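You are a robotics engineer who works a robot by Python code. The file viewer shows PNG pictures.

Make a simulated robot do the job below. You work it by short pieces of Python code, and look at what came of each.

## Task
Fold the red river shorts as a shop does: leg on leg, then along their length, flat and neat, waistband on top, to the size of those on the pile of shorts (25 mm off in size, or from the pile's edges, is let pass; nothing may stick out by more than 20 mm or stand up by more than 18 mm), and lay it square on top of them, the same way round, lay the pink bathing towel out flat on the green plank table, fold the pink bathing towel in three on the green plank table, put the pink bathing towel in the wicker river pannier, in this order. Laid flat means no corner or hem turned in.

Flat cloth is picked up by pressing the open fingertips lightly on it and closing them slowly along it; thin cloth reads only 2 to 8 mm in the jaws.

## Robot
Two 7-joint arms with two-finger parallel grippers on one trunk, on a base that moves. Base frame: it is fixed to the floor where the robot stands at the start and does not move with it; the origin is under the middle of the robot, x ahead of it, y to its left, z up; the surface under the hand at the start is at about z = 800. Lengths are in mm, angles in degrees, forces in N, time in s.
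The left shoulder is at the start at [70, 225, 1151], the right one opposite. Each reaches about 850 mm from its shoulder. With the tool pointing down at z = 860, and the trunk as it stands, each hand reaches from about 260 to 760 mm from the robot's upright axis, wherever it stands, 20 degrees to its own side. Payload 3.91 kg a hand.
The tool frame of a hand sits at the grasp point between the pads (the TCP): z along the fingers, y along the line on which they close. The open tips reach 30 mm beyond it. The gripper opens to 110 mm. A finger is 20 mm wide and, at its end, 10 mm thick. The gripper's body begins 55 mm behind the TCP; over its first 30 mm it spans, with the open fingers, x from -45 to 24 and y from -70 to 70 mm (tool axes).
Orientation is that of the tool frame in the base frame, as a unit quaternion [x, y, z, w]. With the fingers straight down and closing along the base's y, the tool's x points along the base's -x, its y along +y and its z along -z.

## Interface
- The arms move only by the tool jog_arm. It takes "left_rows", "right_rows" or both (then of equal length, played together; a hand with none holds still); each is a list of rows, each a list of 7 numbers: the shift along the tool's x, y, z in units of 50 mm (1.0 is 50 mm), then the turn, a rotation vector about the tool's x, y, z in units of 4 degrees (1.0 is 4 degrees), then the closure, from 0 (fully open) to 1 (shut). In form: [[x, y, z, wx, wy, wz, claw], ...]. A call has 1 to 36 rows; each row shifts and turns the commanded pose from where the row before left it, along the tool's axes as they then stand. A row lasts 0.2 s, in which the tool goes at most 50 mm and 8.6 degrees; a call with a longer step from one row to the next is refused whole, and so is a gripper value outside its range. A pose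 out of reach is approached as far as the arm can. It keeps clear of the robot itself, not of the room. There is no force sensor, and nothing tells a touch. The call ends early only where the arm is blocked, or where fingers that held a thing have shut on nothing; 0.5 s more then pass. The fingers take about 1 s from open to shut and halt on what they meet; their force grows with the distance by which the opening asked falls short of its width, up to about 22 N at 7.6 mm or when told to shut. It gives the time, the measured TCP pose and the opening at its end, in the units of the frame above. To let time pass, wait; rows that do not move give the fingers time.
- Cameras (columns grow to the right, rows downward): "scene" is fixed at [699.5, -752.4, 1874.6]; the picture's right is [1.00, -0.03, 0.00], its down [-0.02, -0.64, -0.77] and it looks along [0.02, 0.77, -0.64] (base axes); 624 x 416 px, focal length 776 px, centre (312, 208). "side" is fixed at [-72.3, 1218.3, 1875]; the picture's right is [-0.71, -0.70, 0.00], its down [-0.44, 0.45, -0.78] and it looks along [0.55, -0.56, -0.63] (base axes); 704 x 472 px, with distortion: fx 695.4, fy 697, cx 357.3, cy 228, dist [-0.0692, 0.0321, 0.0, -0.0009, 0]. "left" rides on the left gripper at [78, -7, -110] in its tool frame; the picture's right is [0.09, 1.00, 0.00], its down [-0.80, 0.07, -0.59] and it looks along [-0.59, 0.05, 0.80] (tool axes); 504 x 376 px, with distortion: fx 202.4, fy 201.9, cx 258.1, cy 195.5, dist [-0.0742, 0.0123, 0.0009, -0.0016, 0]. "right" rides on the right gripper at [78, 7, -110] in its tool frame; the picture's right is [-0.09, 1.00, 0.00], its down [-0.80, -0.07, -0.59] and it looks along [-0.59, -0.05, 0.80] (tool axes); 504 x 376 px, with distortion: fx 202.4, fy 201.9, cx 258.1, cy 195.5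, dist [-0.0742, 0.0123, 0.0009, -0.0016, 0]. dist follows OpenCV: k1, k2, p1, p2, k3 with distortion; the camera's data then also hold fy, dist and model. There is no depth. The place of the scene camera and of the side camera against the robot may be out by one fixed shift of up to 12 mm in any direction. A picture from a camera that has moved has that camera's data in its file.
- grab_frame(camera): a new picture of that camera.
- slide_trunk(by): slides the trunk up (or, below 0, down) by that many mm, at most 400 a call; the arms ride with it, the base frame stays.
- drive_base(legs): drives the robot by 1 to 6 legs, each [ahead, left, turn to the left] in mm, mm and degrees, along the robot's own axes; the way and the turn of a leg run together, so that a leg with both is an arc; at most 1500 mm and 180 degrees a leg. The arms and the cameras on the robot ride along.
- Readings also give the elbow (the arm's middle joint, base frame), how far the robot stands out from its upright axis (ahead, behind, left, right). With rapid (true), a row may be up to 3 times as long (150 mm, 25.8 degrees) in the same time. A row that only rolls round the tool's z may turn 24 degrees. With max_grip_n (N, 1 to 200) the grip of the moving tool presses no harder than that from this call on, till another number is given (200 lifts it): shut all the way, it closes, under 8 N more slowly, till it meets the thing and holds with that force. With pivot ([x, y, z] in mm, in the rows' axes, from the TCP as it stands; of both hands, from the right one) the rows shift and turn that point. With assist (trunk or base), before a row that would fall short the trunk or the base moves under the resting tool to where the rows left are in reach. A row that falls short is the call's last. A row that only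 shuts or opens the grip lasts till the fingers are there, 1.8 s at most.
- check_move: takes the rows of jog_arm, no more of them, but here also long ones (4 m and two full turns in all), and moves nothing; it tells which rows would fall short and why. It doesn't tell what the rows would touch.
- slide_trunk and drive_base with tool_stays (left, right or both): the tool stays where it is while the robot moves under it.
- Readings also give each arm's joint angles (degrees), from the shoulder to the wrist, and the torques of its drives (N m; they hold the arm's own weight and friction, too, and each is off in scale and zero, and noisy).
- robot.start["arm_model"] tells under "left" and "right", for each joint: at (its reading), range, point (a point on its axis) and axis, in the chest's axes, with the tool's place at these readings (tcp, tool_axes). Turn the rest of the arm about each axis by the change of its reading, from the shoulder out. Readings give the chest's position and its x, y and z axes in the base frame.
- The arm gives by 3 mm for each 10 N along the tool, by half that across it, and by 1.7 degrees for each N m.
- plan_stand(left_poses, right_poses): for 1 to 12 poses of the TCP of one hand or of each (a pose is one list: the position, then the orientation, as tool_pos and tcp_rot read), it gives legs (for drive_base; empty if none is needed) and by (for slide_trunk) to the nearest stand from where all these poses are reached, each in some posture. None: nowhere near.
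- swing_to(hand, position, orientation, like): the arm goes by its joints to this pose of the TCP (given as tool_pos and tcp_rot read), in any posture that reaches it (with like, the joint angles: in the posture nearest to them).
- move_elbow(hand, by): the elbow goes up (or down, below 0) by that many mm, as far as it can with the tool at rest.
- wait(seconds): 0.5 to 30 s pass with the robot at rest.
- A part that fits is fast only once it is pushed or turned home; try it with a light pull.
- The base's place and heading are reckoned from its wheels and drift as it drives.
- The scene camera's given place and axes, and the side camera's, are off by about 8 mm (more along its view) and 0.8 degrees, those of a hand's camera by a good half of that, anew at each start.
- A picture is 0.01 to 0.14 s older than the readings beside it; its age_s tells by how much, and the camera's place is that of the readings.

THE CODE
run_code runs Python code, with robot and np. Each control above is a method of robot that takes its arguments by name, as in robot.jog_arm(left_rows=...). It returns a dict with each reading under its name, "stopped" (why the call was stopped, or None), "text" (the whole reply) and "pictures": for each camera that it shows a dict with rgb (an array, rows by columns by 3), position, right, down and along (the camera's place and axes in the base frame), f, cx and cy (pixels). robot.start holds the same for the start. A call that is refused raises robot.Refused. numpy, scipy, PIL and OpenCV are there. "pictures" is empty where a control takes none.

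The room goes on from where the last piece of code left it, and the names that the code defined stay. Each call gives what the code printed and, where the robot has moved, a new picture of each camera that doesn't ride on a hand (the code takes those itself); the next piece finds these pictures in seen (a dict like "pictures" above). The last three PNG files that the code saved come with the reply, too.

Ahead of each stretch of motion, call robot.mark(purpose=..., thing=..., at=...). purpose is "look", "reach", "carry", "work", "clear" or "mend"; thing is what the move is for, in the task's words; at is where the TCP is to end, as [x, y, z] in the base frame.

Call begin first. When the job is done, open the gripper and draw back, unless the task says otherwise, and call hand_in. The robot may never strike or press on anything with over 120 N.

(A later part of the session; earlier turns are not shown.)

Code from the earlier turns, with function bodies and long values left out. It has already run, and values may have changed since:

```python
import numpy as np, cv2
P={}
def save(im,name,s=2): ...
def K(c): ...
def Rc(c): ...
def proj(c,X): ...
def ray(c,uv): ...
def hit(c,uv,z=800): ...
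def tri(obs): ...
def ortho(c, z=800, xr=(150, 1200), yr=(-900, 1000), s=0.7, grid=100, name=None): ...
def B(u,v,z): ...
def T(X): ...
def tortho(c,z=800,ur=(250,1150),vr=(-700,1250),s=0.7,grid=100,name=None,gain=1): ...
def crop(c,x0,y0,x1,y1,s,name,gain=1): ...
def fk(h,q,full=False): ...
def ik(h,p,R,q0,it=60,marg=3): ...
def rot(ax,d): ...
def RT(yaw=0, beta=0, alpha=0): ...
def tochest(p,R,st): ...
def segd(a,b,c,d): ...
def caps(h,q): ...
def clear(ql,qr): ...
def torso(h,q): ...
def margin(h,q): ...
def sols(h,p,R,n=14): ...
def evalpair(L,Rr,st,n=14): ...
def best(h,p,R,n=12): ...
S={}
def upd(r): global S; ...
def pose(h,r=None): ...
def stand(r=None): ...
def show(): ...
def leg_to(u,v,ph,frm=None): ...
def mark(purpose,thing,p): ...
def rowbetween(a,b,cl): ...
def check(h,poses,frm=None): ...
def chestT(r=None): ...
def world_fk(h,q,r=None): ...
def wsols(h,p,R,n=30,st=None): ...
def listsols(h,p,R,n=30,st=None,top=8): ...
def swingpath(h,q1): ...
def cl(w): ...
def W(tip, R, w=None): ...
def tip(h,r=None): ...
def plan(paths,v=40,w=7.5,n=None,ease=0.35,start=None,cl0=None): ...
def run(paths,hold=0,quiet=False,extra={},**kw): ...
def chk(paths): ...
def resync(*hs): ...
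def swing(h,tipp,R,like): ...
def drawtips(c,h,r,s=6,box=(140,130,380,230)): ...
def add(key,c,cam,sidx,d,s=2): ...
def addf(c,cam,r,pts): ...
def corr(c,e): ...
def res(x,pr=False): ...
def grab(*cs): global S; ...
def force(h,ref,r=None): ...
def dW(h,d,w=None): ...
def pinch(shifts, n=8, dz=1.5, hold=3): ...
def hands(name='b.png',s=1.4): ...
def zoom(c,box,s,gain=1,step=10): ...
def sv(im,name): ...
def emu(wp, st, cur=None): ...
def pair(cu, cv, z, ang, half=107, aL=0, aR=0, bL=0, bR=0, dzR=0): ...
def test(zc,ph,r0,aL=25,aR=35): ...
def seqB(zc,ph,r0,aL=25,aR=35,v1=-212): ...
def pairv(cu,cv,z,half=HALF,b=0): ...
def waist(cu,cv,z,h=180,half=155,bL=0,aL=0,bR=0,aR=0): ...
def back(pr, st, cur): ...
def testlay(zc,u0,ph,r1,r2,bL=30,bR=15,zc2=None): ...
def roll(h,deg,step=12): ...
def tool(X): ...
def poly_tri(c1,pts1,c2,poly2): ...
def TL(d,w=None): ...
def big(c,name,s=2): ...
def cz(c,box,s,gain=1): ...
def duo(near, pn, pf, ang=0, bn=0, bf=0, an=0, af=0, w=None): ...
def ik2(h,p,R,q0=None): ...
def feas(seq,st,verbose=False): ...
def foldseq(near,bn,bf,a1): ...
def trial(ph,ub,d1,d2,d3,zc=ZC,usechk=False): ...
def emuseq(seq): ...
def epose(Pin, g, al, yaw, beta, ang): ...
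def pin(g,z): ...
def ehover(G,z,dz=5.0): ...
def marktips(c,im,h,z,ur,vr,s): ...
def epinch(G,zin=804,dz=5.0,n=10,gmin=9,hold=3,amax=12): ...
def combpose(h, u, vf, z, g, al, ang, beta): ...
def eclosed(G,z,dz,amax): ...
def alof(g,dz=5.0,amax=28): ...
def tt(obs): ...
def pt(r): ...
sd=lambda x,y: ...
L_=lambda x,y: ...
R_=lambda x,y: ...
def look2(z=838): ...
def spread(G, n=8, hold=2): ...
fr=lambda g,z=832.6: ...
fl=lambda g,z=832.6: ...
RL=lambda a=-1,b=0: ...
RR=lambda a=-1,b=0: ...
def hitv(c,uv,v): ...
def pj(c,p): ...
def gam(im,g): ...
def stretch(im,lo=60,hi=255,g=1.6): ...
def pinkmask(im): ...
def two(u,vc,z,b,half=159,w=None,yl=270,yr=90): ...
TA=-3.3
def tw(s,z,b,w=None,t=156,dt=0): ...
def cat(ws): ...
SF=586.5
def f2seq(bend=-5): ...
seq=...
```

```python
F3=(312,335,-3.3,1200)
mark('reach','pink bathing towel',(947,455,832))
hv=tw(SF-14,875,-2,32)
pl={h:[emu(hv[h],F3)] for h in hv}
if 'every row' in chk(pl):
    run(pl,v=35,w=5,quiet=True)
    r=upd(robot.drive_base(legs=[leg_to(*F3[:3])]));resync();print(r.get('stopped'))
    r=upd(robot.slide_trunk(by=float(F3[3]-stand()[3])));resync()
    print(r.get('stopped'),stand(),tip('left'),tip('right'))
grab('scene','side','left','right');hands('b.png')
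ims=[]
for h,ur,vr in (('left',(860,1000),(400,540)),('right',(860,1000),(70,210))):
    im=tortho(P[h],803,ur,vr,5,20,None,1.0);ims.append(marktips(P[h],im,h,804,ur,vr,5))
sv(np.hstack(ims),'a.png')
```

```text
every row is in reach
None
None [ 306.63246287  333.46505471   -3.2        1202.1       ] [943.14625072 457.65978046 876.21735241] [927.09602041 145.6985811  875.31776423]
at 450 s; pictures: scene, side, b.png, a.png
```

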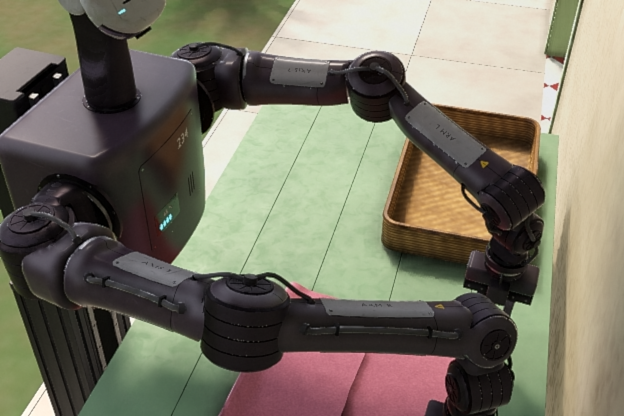

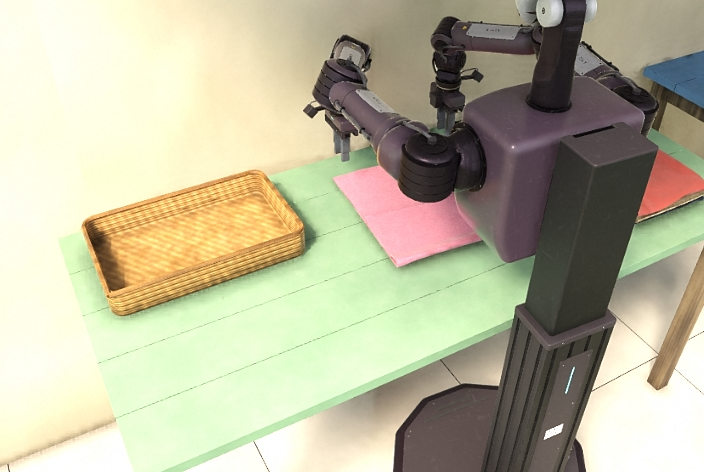

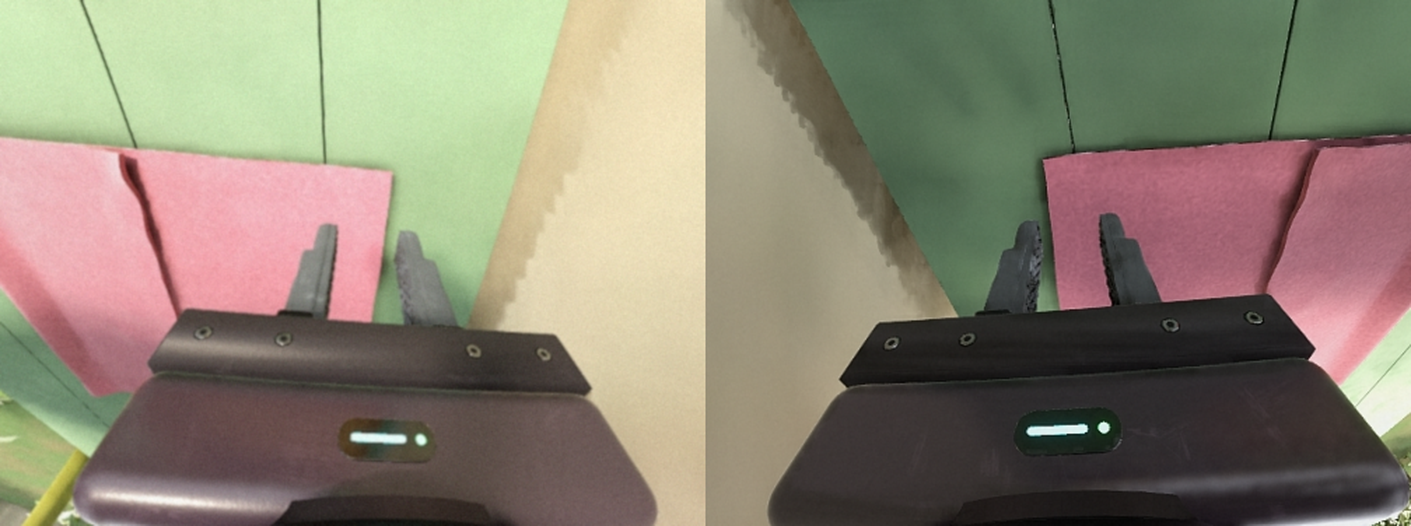

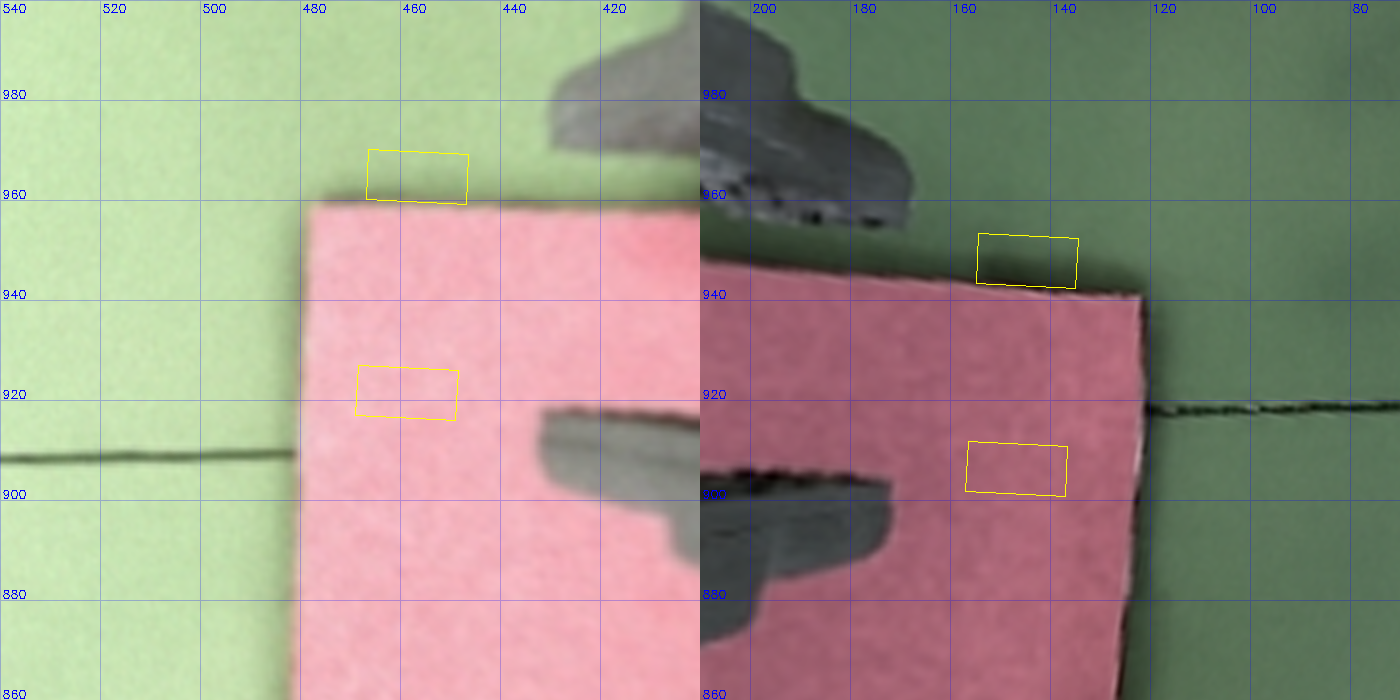

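```python
SF=586
dn=cat([tw(SF-13,826,-2.5,32,t=157),tw(SF-13,800.3,-2.5,32,t=157)])
arc=cat([tw(SF-48,842,-2,t=157),tw(SF-95,895,-1,t=157),tw(SF-180,928,0,t=157),tw(SF-262,900,-1,t=157),tw(SF-302,862,-2,t=157)])
if 'every row' in chk({h:dn[h]+arc[h] for h in dn}):
    run(dn,v=16,hold=1)
    d=rot('z',TA)@np.array([-13,0,0.])
    pinch({'left':d,'right':d},n=7,dz=1.2)
    if min(S['left_width'],S['right_width'])>2:
        mark('work','pink bathing towel',(624,475,858))
        run(arc,v=24,w=4)
grab('scene','side','left','right');hands('b.png')
o1=tortho(P['left'],808,(500,860),(380,560),2.4,50);o2=tortho(P['right'],808,(500,860),(80,260),2.4,50)
sv(np.hstack([o1,o2]),'a.png')
```

```text
every row is in reach
left rows 8 tip [947.3 456.5 802.9] err [0.8 0.3 2.6] ang 0.17 w 33.0 q [88.8, 5.6, -122.8, 37.4, -69.5, 26.1, 36.3] tq [18.02, -0.04, 2.82, -1.45, -0.02, 0.11, -0.01]
right rows 8 tip [928.2 143.2 802.9] err [-0.2  0.4  2.6] ang 0.3 w 31.7 q [89.1, 7.2, -121.7, 39.8, -69.3, 24.4, 37.0] tq [18.22, 1.02, 2.51, -2.93, -0.29, -0.05, -0.11]
left tip [934.9 456.6 804.3] err [ 1.2 -0.3  2.8] w 8.6
right tip [916.7 144.  804.5] err [1.1 0.3 3. ] w 8.6
left rows 17 tip [658.5 472.6 861. ] err [ 0.7 -0.3 -1. ] ang 0.2 w 3.8 q [106.9, 43.2, -118.6, 129.1, -69.6, 1.0, 82.5] tq [12.93, -0.01, 5.79, 1.33, -0.08, -0.07, 0.02]
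right rows 17 tip [640.5 158.8 860.9] err [ 0.6 -0.7 -1.1] ang 0.25 w 2.9 q [108.8, 43.3, -120.9, 129.8, -67.8, 1.0, 82.8] tq [13.16, 0.14, 6.27, -0.16, -0.22, -0.08, -0.01]
at 459 s; pictures: scene, side, b.png, a.png
```

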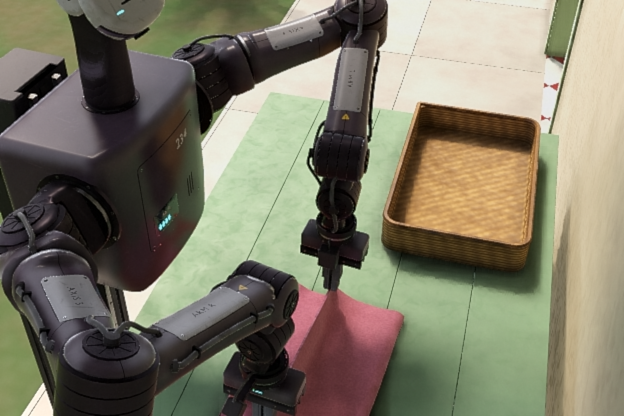

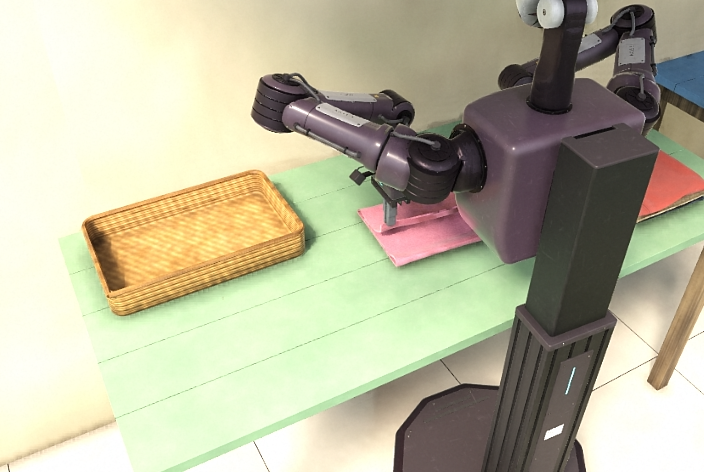

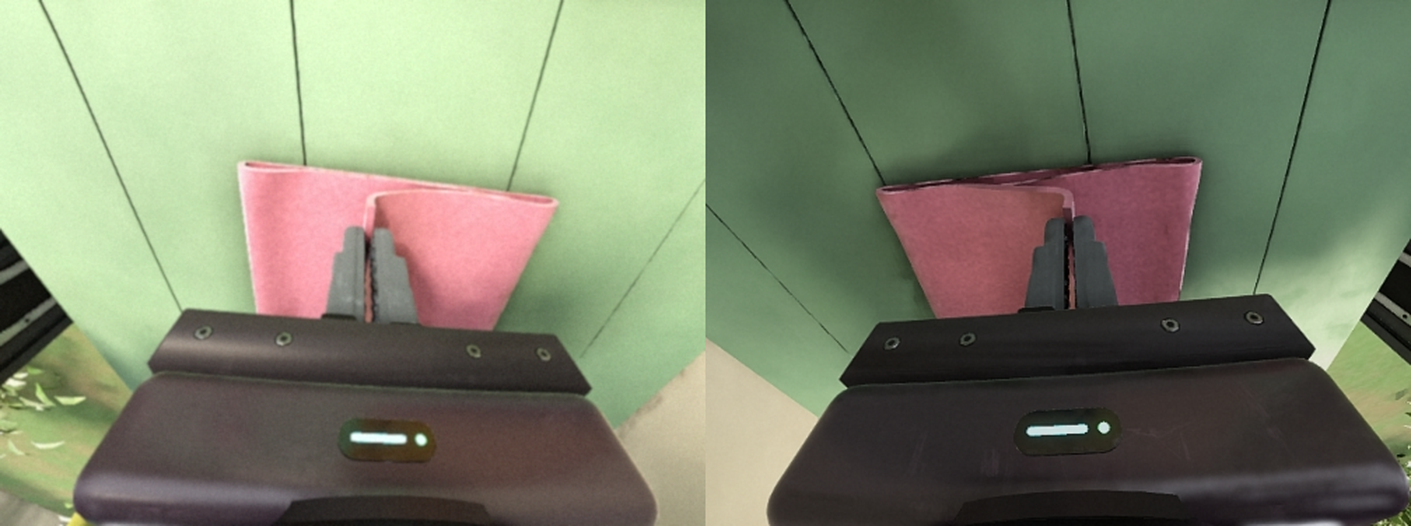

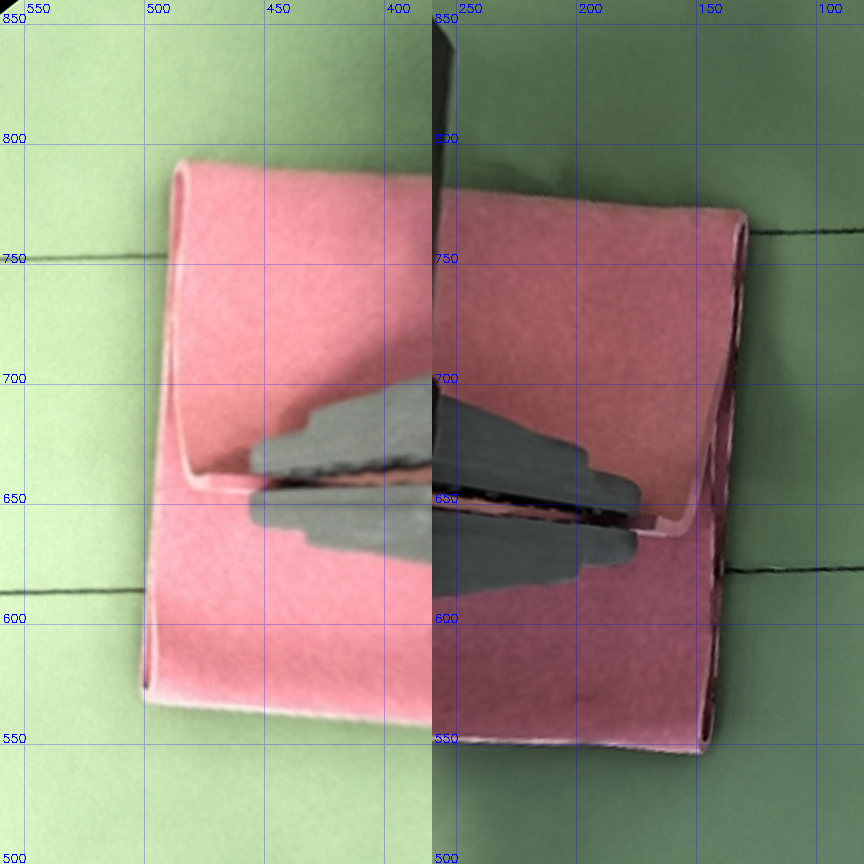

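```python
pl=cat([tw(258,841,-2,t=157,dt=-1),tw(246,829,-2,t=157,dt=-1)])
op=cat([tw(236,834,-2,60,t=157,dt=-1)]);up=cat([tw(236,890,-1,56,t=156)])
if 'every row' in chk({h:pl[h]+op[h]+up[h] for h in pl}):
    run(pl,v=14,w=4,quiet=True)
    mark('clear','pink bathing towel',(610,475,920))
    run(op,n=5,hold=1,quiet=True)
    run(up,v=24)
grab('scene','side','left','right');hands('b.png')
o1=tortho(P['left'],810,(500,860),(380,560),2.4,50);o2=tortho(P['right'],810,(500,860),(80,260),2.4,50)
sv(np.hstack([o1,o2]),'a.png')
sv(stretch(cz('scene',(220,270,420,416),5),10,230,1.0),'c.png')
```

```text
every row is in reach
left rows 5 tip [610.2 474.5 888.9] err [ 0.2 -0.3 -1.1] ang 0.24 w 56.6 q [111.8, 45.3, -116.7, 141.2, -71.6, 1.9, 92.4] tq [11.01, -1.02, 5.35, 0.06, -0.04, 0.07, -0.06]
right rows 5 tip [591.6 162.3 888.5] err [-0.4 -0.8 -1.5] ang 0.25 w 57.4 q [113.1, 45.4, -118.2, 141.8, -70.6, 1.8, 92.7] tq [11.35, -0.02, 5.54, -0.26, -0.14, 0.04, -0.11]
at 463 s; pictures: scene, side, b.png, a.png, c.png
```

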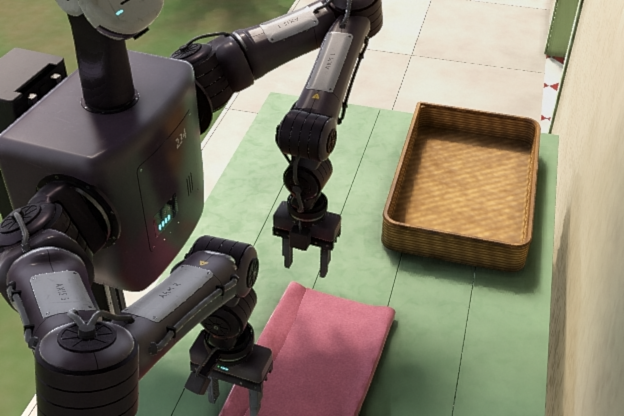

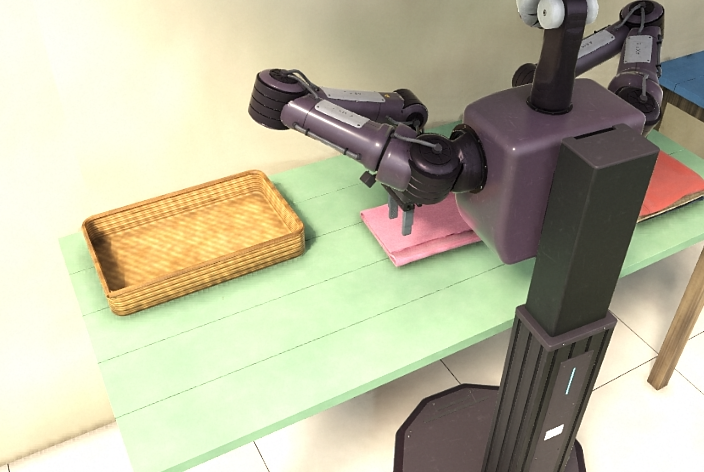

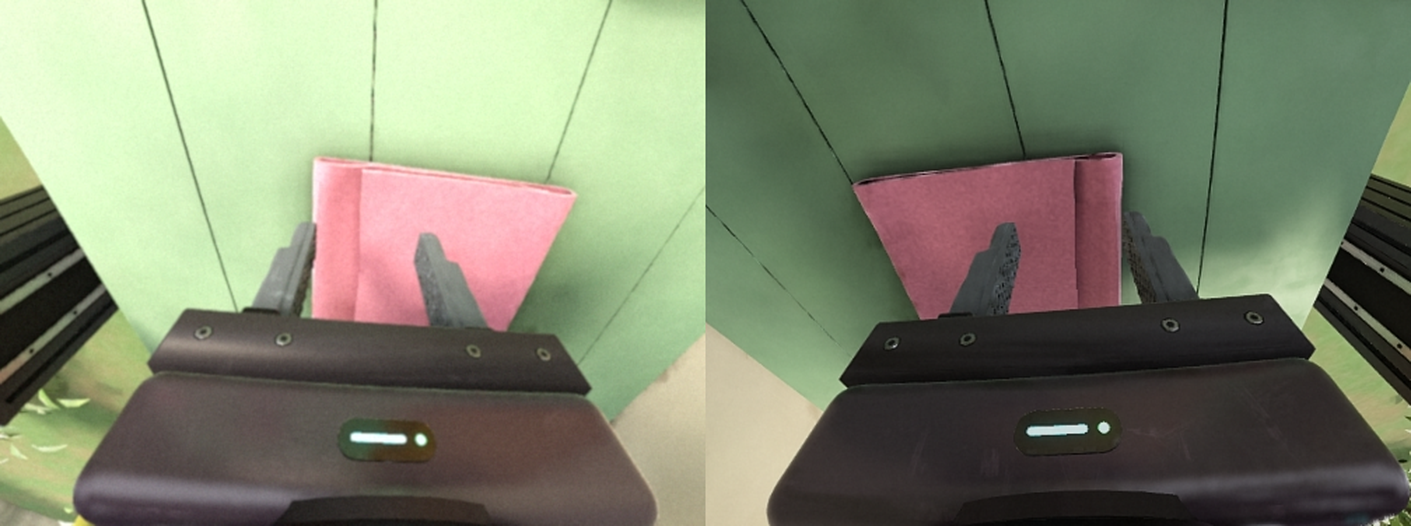

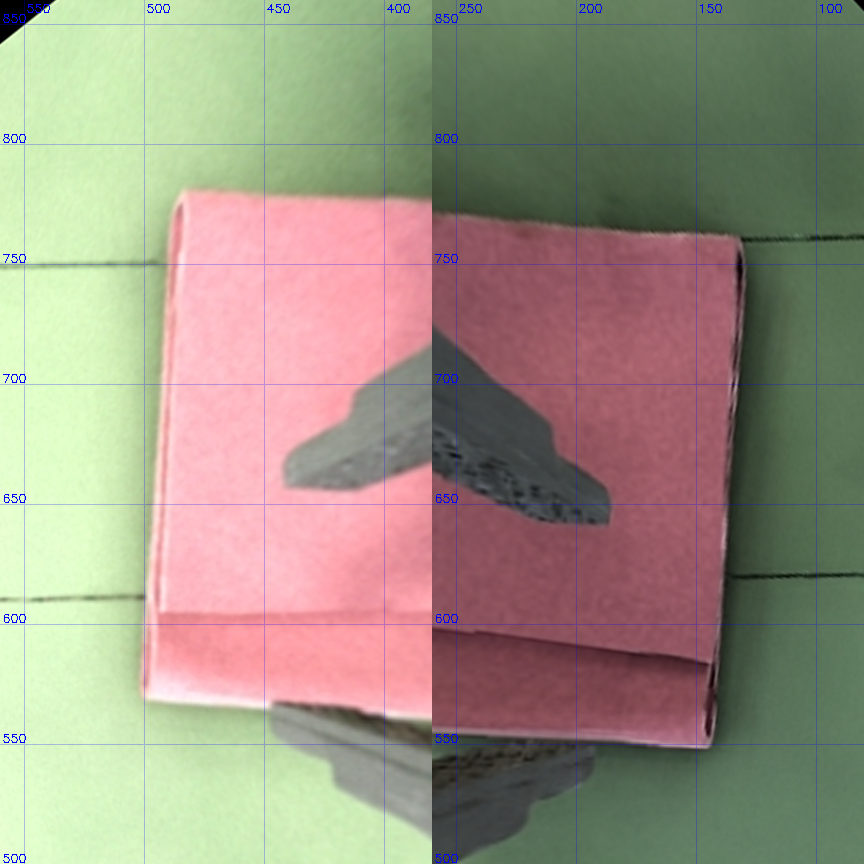

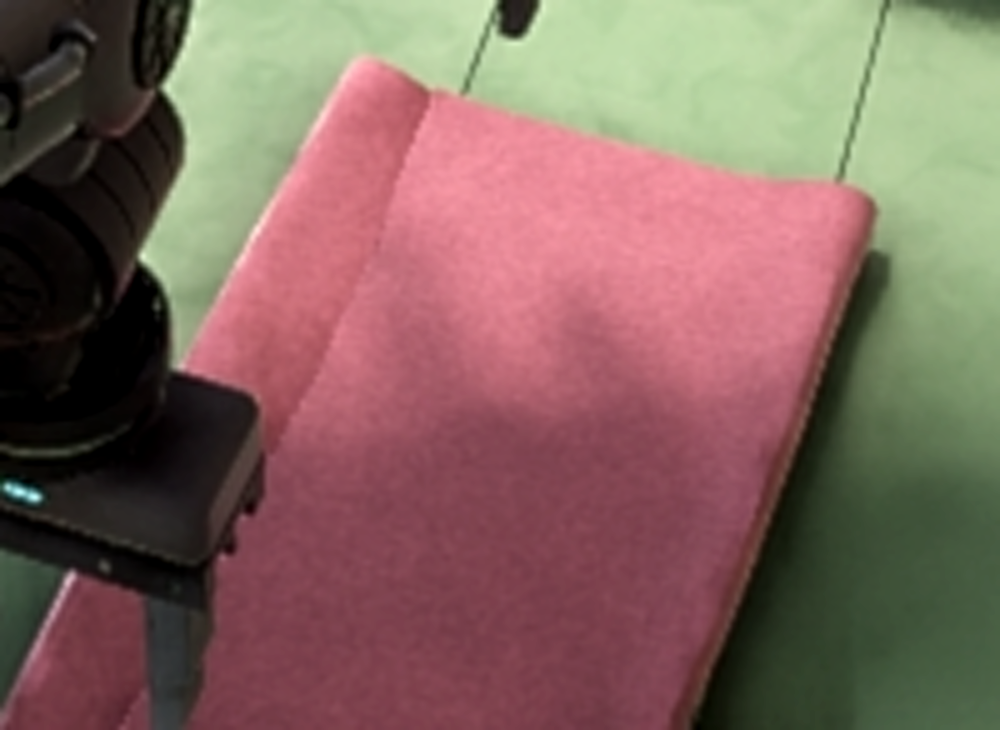

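```python
def fpin(h):
    return lambda g,z=805.8: tw(207+g/2,z,3.2,g,t=152,dt=-1)[h]
pl={h:[fpin(h)(60,835),fpin(h)(60)] for h in ('left','right')}
up=cat([tw(226,850,2,40,t=152,dt=-1),tw(240,900,0,50,t=152,dt=-1)])
if 'every row' in chk({h:pl[h]+[fpin(h)(33)]+up[h] for h in pl}):
    mark('mend','pink bathing towel',(596,472,836))
    run(pl,v=16,hold=1)
    spread({h:(fpin(h),60,33) for h in pl},n=7,hold=2)
    grab('left','right');hands('c.png')
    mark('clear','pink bathing towel',(612,470,930))
    run(up,v=24,quiet=True)
grab('scene','side','left','right')
o1=tortho(P['left'],810,(500,860),(380,560),2.4,50);o2=tortho(P['right'],810,(500,860),(80,260),2.4,50)
sv(np.hstack([o1,o2]),'a.png')
sv(stretch(cz('scene',(220,270,420,416),5),10,230,1.0),'b.png')
```

```text
every row is in reach
left rows 9 tip [611.3 469.4 808.3] err [ 0.6 -0.3  2.4] ang 0.29 w 59.4 q [99.3, 40.3, -125.2, 135.4, -63.8, -18.4, 89.1] tq [9.1, -0.11, 2.77, 1.81, 0.02, 0.21, -0.04]
right rows 9 tip [594.  165.3 808.3] err [ 0.8 -0.9  2.4] ang 0.26 w 60.0 q [99.6, 41.2, -125.7, 135.7, -63.5, -18.6, 88.8] tq [8.17, -0.37, 2.91, 1.17, 0.35, 0.27, -0.11]
STOPPED: stopped in row 8 (right hand): the held thing left the tool; the commanded pose is now the measured one
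time_s: 467.8
left_tool_pos: [708.1, 282.2, 839.2]
left_tcp_rot: [0.817, 0.575, 0.019, 0.029]
left_width: 32.6
left_joint angles: [99.1, 40.3, -125.1, 137.4, -64.2, -20.1, 91.0]
left_joint torques: [9.48, -0.76, 4.08, 2.19, 0.18, 0.28, -0.04]
left_elbow: [817.0, 516.0, 1226.0]
right_tool_pos: [605.7, -2.9, 839.2]
right_tcp_rot: [-0.578, 0.815, -0.028, 0.02]
right_width: 32.0
right_joint angles: [99.3, 40.8, -125.6, 137.9, -64.2, -20.5, 91.0]
right_joint torques: [9.48, 0.61, 3.87, 1.34, -0.1, 0.22, -0.1]
right_elbow: [544.0, -253.0, 1227.0]
left joints allow a turn about the tool's z of: [270.0, -80.0]
right joints allow a turn about the tool's z of: [80.0, -270.0]
trunk travel left (down, up): [-695.0, 245.0]
robot x, y, heading: [387.8, 234.0, -19.5]
stands out: [380.0, 260.0, 480.0, 480.0]
chest position: [394.4, 233.8, 1199.5]
chest axes: [[0.9432, -0.3323, -0.0029], [0.3323, 0.9432, -0.0001], [0.0027, -0.0009, 1.0]]
stopped in row 8 (right hand): the held thing left the tool; the commanded pose is now the measured one
left tip [602.5 469.4 809.3] err [ 5.  -0.9  3.4] w 32.6
right tip [584.2 167.1 809.3] err [4.2 0.2 3.4] w 32.0
at 470 s; pictures: scene, side, c.png, a.png, b.png
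```

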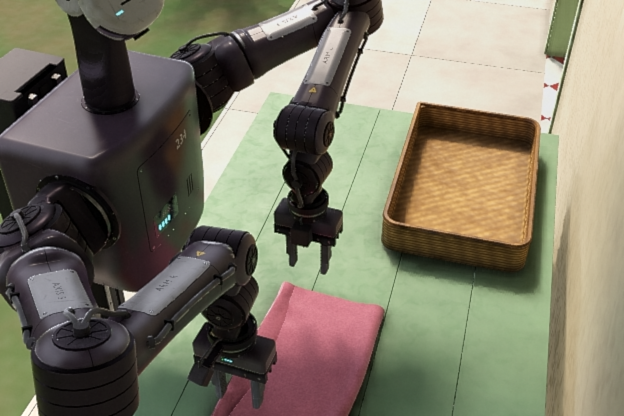

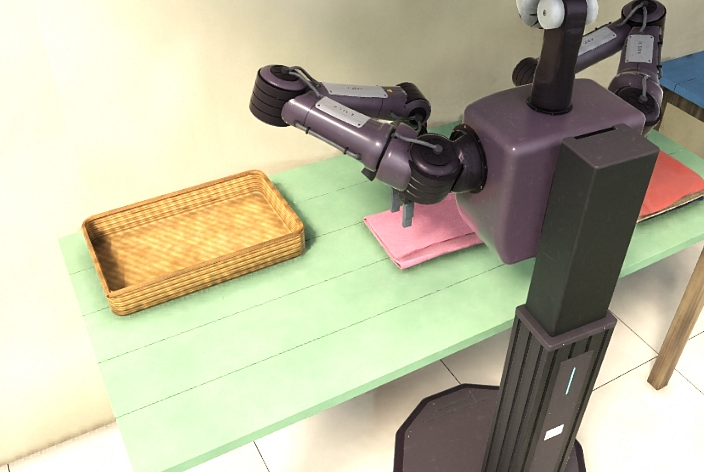

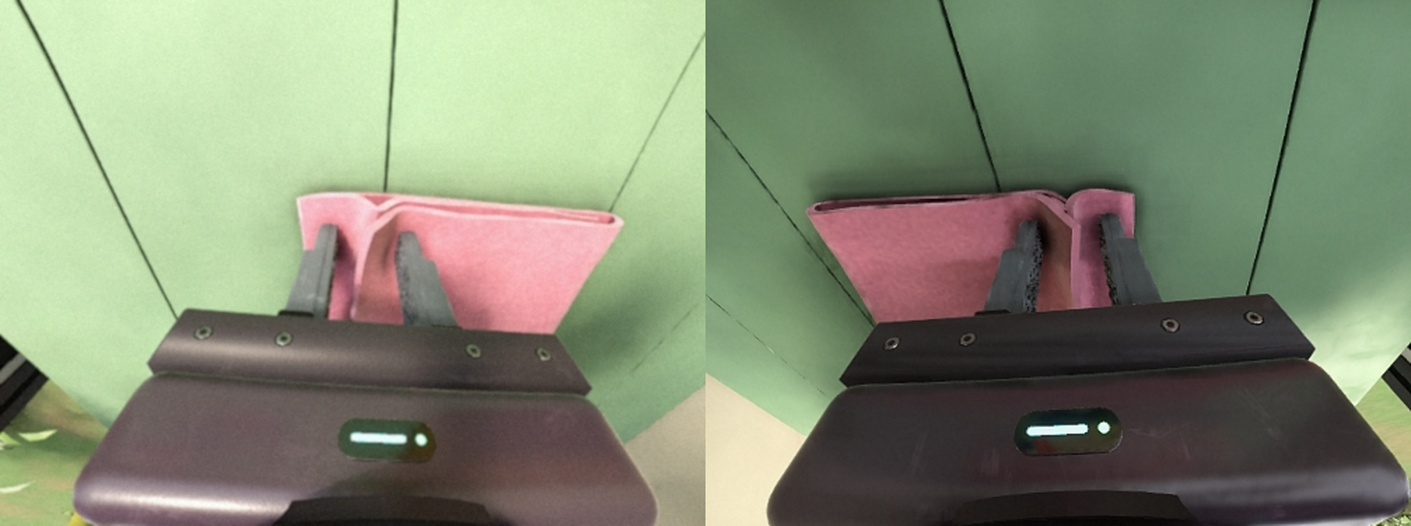

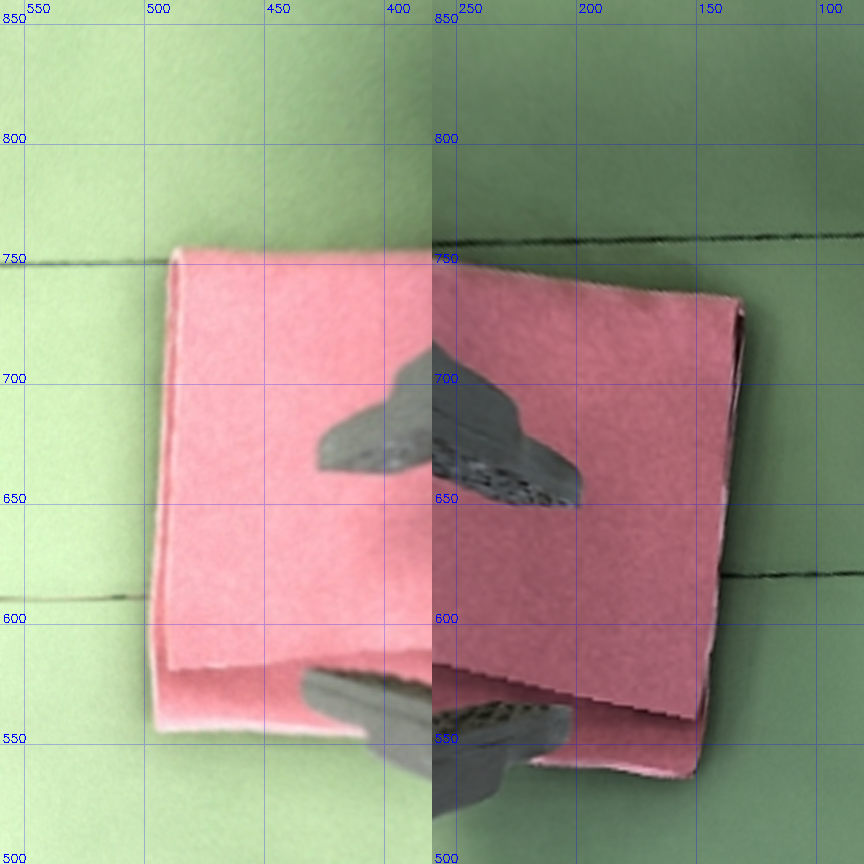

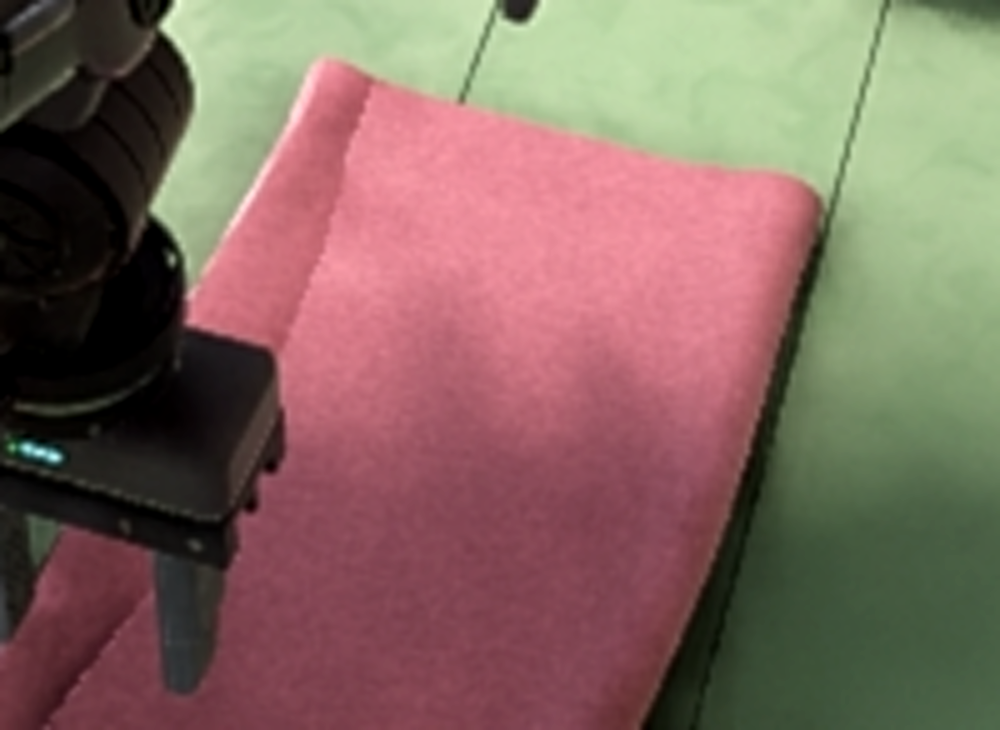

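```python
resync()
pl=cat([tw(226,840,3,30,t=88,dt=-1),tw(226,808,3,30,t=88,dt=-1)])
mv=cat([tw(232,822,3,t=88,dt=-1),tw(213,826,1,t=88,dt=-1)])
if 'every row' in chk({h:pl[h]+mv[h] for h in pl}):
    mark('mend','pink bathing towel',(583,407,856))
    run(pl,v=20,hold=1)
    d=rot('z',TA)@np.array([13,0,0.])
    pinch({'left':d,'right':d},n=7,dz=0.5)
    run(mv,v=8)
grab('scene','side','left','right');hands('c.png')
o1=tortho(P['left'],810,(500,860),(340,540),2.4,50);o2=tortho(P['right'],810,(500,860),(100,300),2.4,50)
sv(np.hstack([o1,o2]),'a.png')
sv(stretch(cz('scene',(220,270,420,416),5),10,230,1.0),'b.png')
```

```text
every row is in reach
left rows 10 tip [595.8 406.4 809.4] err [-0.1  0.3  1.4] ang 0.4 w 30.1 q [97.4, 24.4, -120.4, 132.2, -65.0, -15.7, 103.0] tq [11.2, 0.1, 4.36, 1.91, 0.07, 0.15, 0.04]
right rows 10 tip [585.6 230.9 809. ] err [-0.3  0.2  1. ] ang 0.36 w 28.8 q [97.5, 24.7, -120.7, 132.6, -65.0, -16.2, 103.3] tq [11.3, 1.32, 4.39, 0.76, -0.07, -0.04, -0.04]
left tip [607.8 405.3 810. ] err [-1.  -0.   1.5] w 8.0
right tip [597.4 230.9 809.5] err [-1.2  0.8  1. ] w 5.0
left rows 7 tip [582.9 407.1 826.2] err [0.  0.2 0.2] ang 0.48 w 3.2 q [98.8, 25.3, -117.7, 135.0, -67.1, -11.7, 105.3] tq [11.78, -0.16, 5.19, 2.08, -0.13, 0.03, 0.04]
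right rows 7 tip [572.7 231.5 825.2] err [-0.1  0.1 -0.8] ang 0.13 w 2.7 q [99.6, 25.0, -118.7, 135.3, -66.4, -11.8, 106.0] tq [12.44, 1.63, 5.25, 1.09, -0.26, 0.12, -0.06]
at 477 s; pictures: scene, side, c.png, a.png, b.png
```

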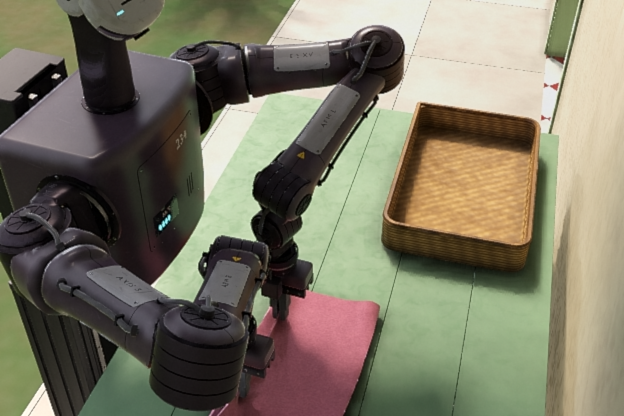

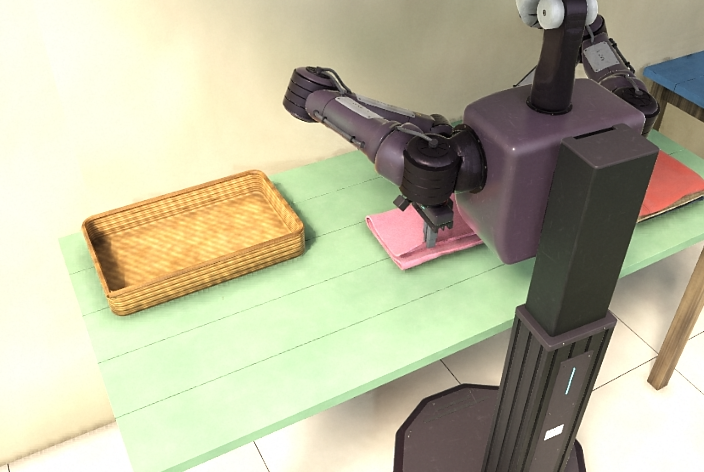

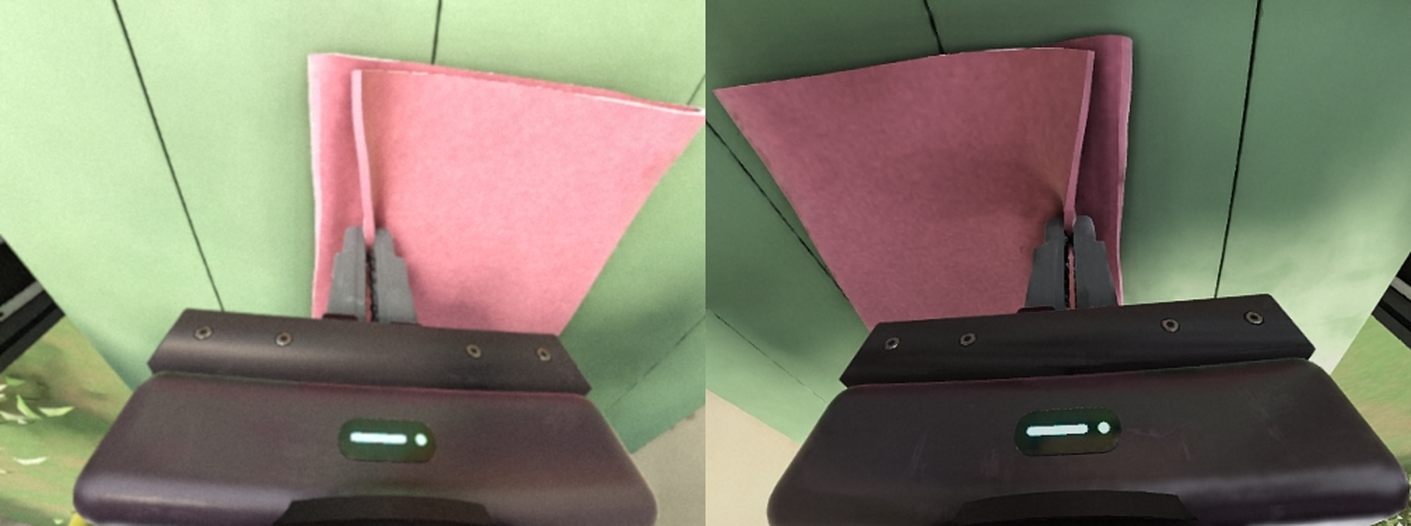

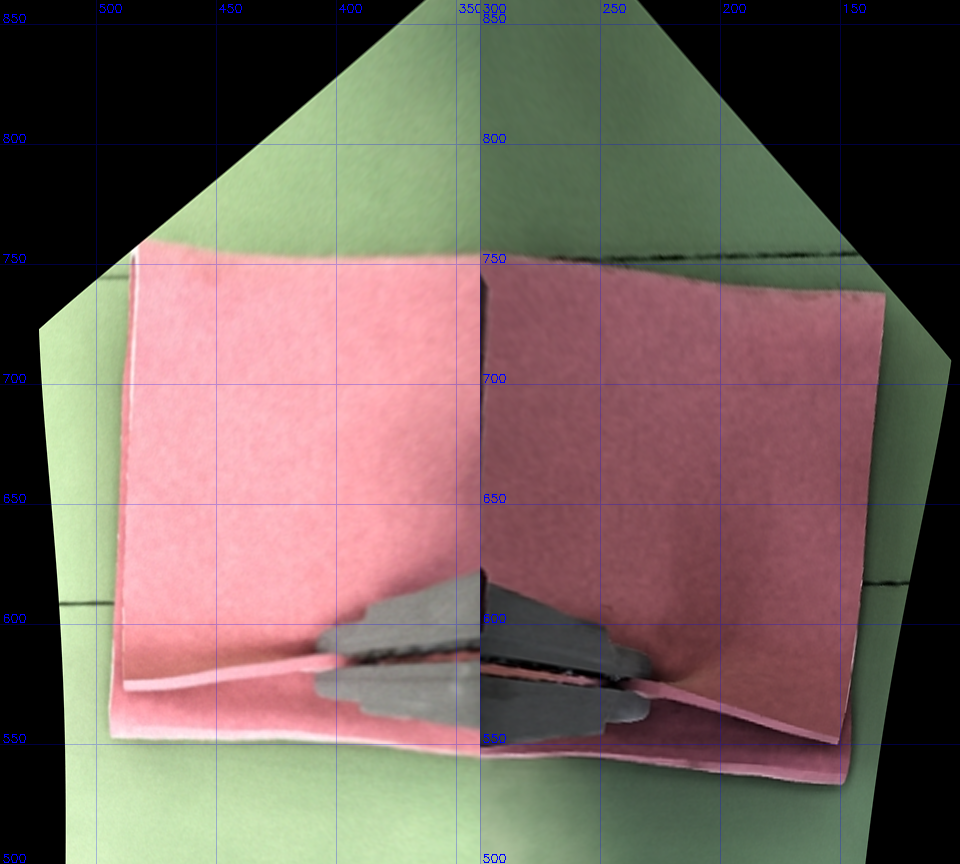

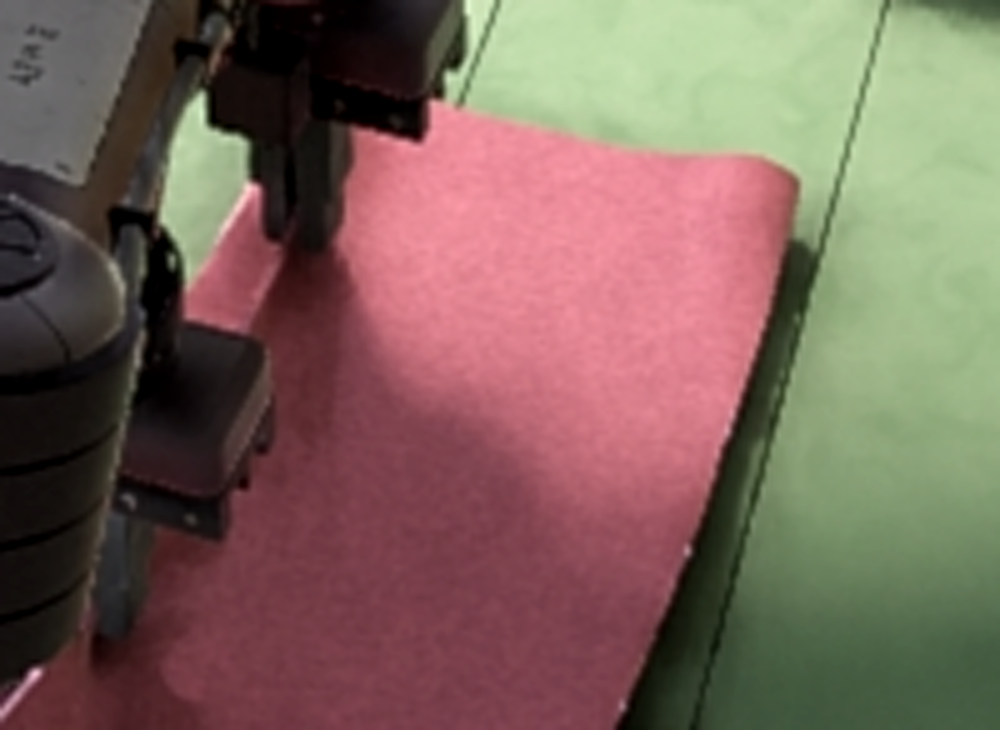

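```python
op=cat([tw(200,828,1,54,t=88,dt=-1)]);up=cat([tw(206,865,0,50,t=100,dt=-1),tw(226,905,0,50,t=130,dt=-1)])
t=chk({h:op[h]+up[h] for h in op})
if 'every row' not in t:
    op=cat([tw(206,828,1,54,t=88,dt=-1)]);up=cat([tw(216,865,0,50,t=100,dt=-1),tw(236,900,0,50,t=130,dt=-1)]);t=chk({h:op[h]+up[h] for h in op})
if 'every row' in t:
    mark('clear','pink bathing towel',(600,450,935))
    run(op,n=5,hold=1,quiet=True);run(up,v=24)
grab('scene','side','left','right');hands('c.png')
o1=tortho(P['left'],812,(500,860),(320,540),2.4,50);o2=tortho(P['right'],812,(500,860),(100,320),2.4,50)
sv(np.hstack([o1,o2]),'a.png')
sv(stretch(cz('scene',(220,270,420,416),5),10,230,1.0),'b.png')
```

```text
every row is in reach
left rows 6 tip [598.9 448.7 904.9] err [ 0.7  0.5 -0.1] ang 0.3 w 50.6 q [111.8, 40.0, -111.1, 143.0, -72.7, 4.6, 100.2] tq [11.42, -0.5, 5.26, -0.13, -0.05, 0.01, 0.05]
right rows 6 tip [584.1 188.7 903.9] err [ 0.8  0.  -1.1] ang 0.17 w 50.7 q [112.4, 40.1, -112.1, 143.2, -72.2, 4.5, 100.6] tq [10.94, -0.39, 5.51, -1.07, -0.2, -0.08, -0.02]
at 480 s; pictures: scene, side, c.png, a.png, b.png
```

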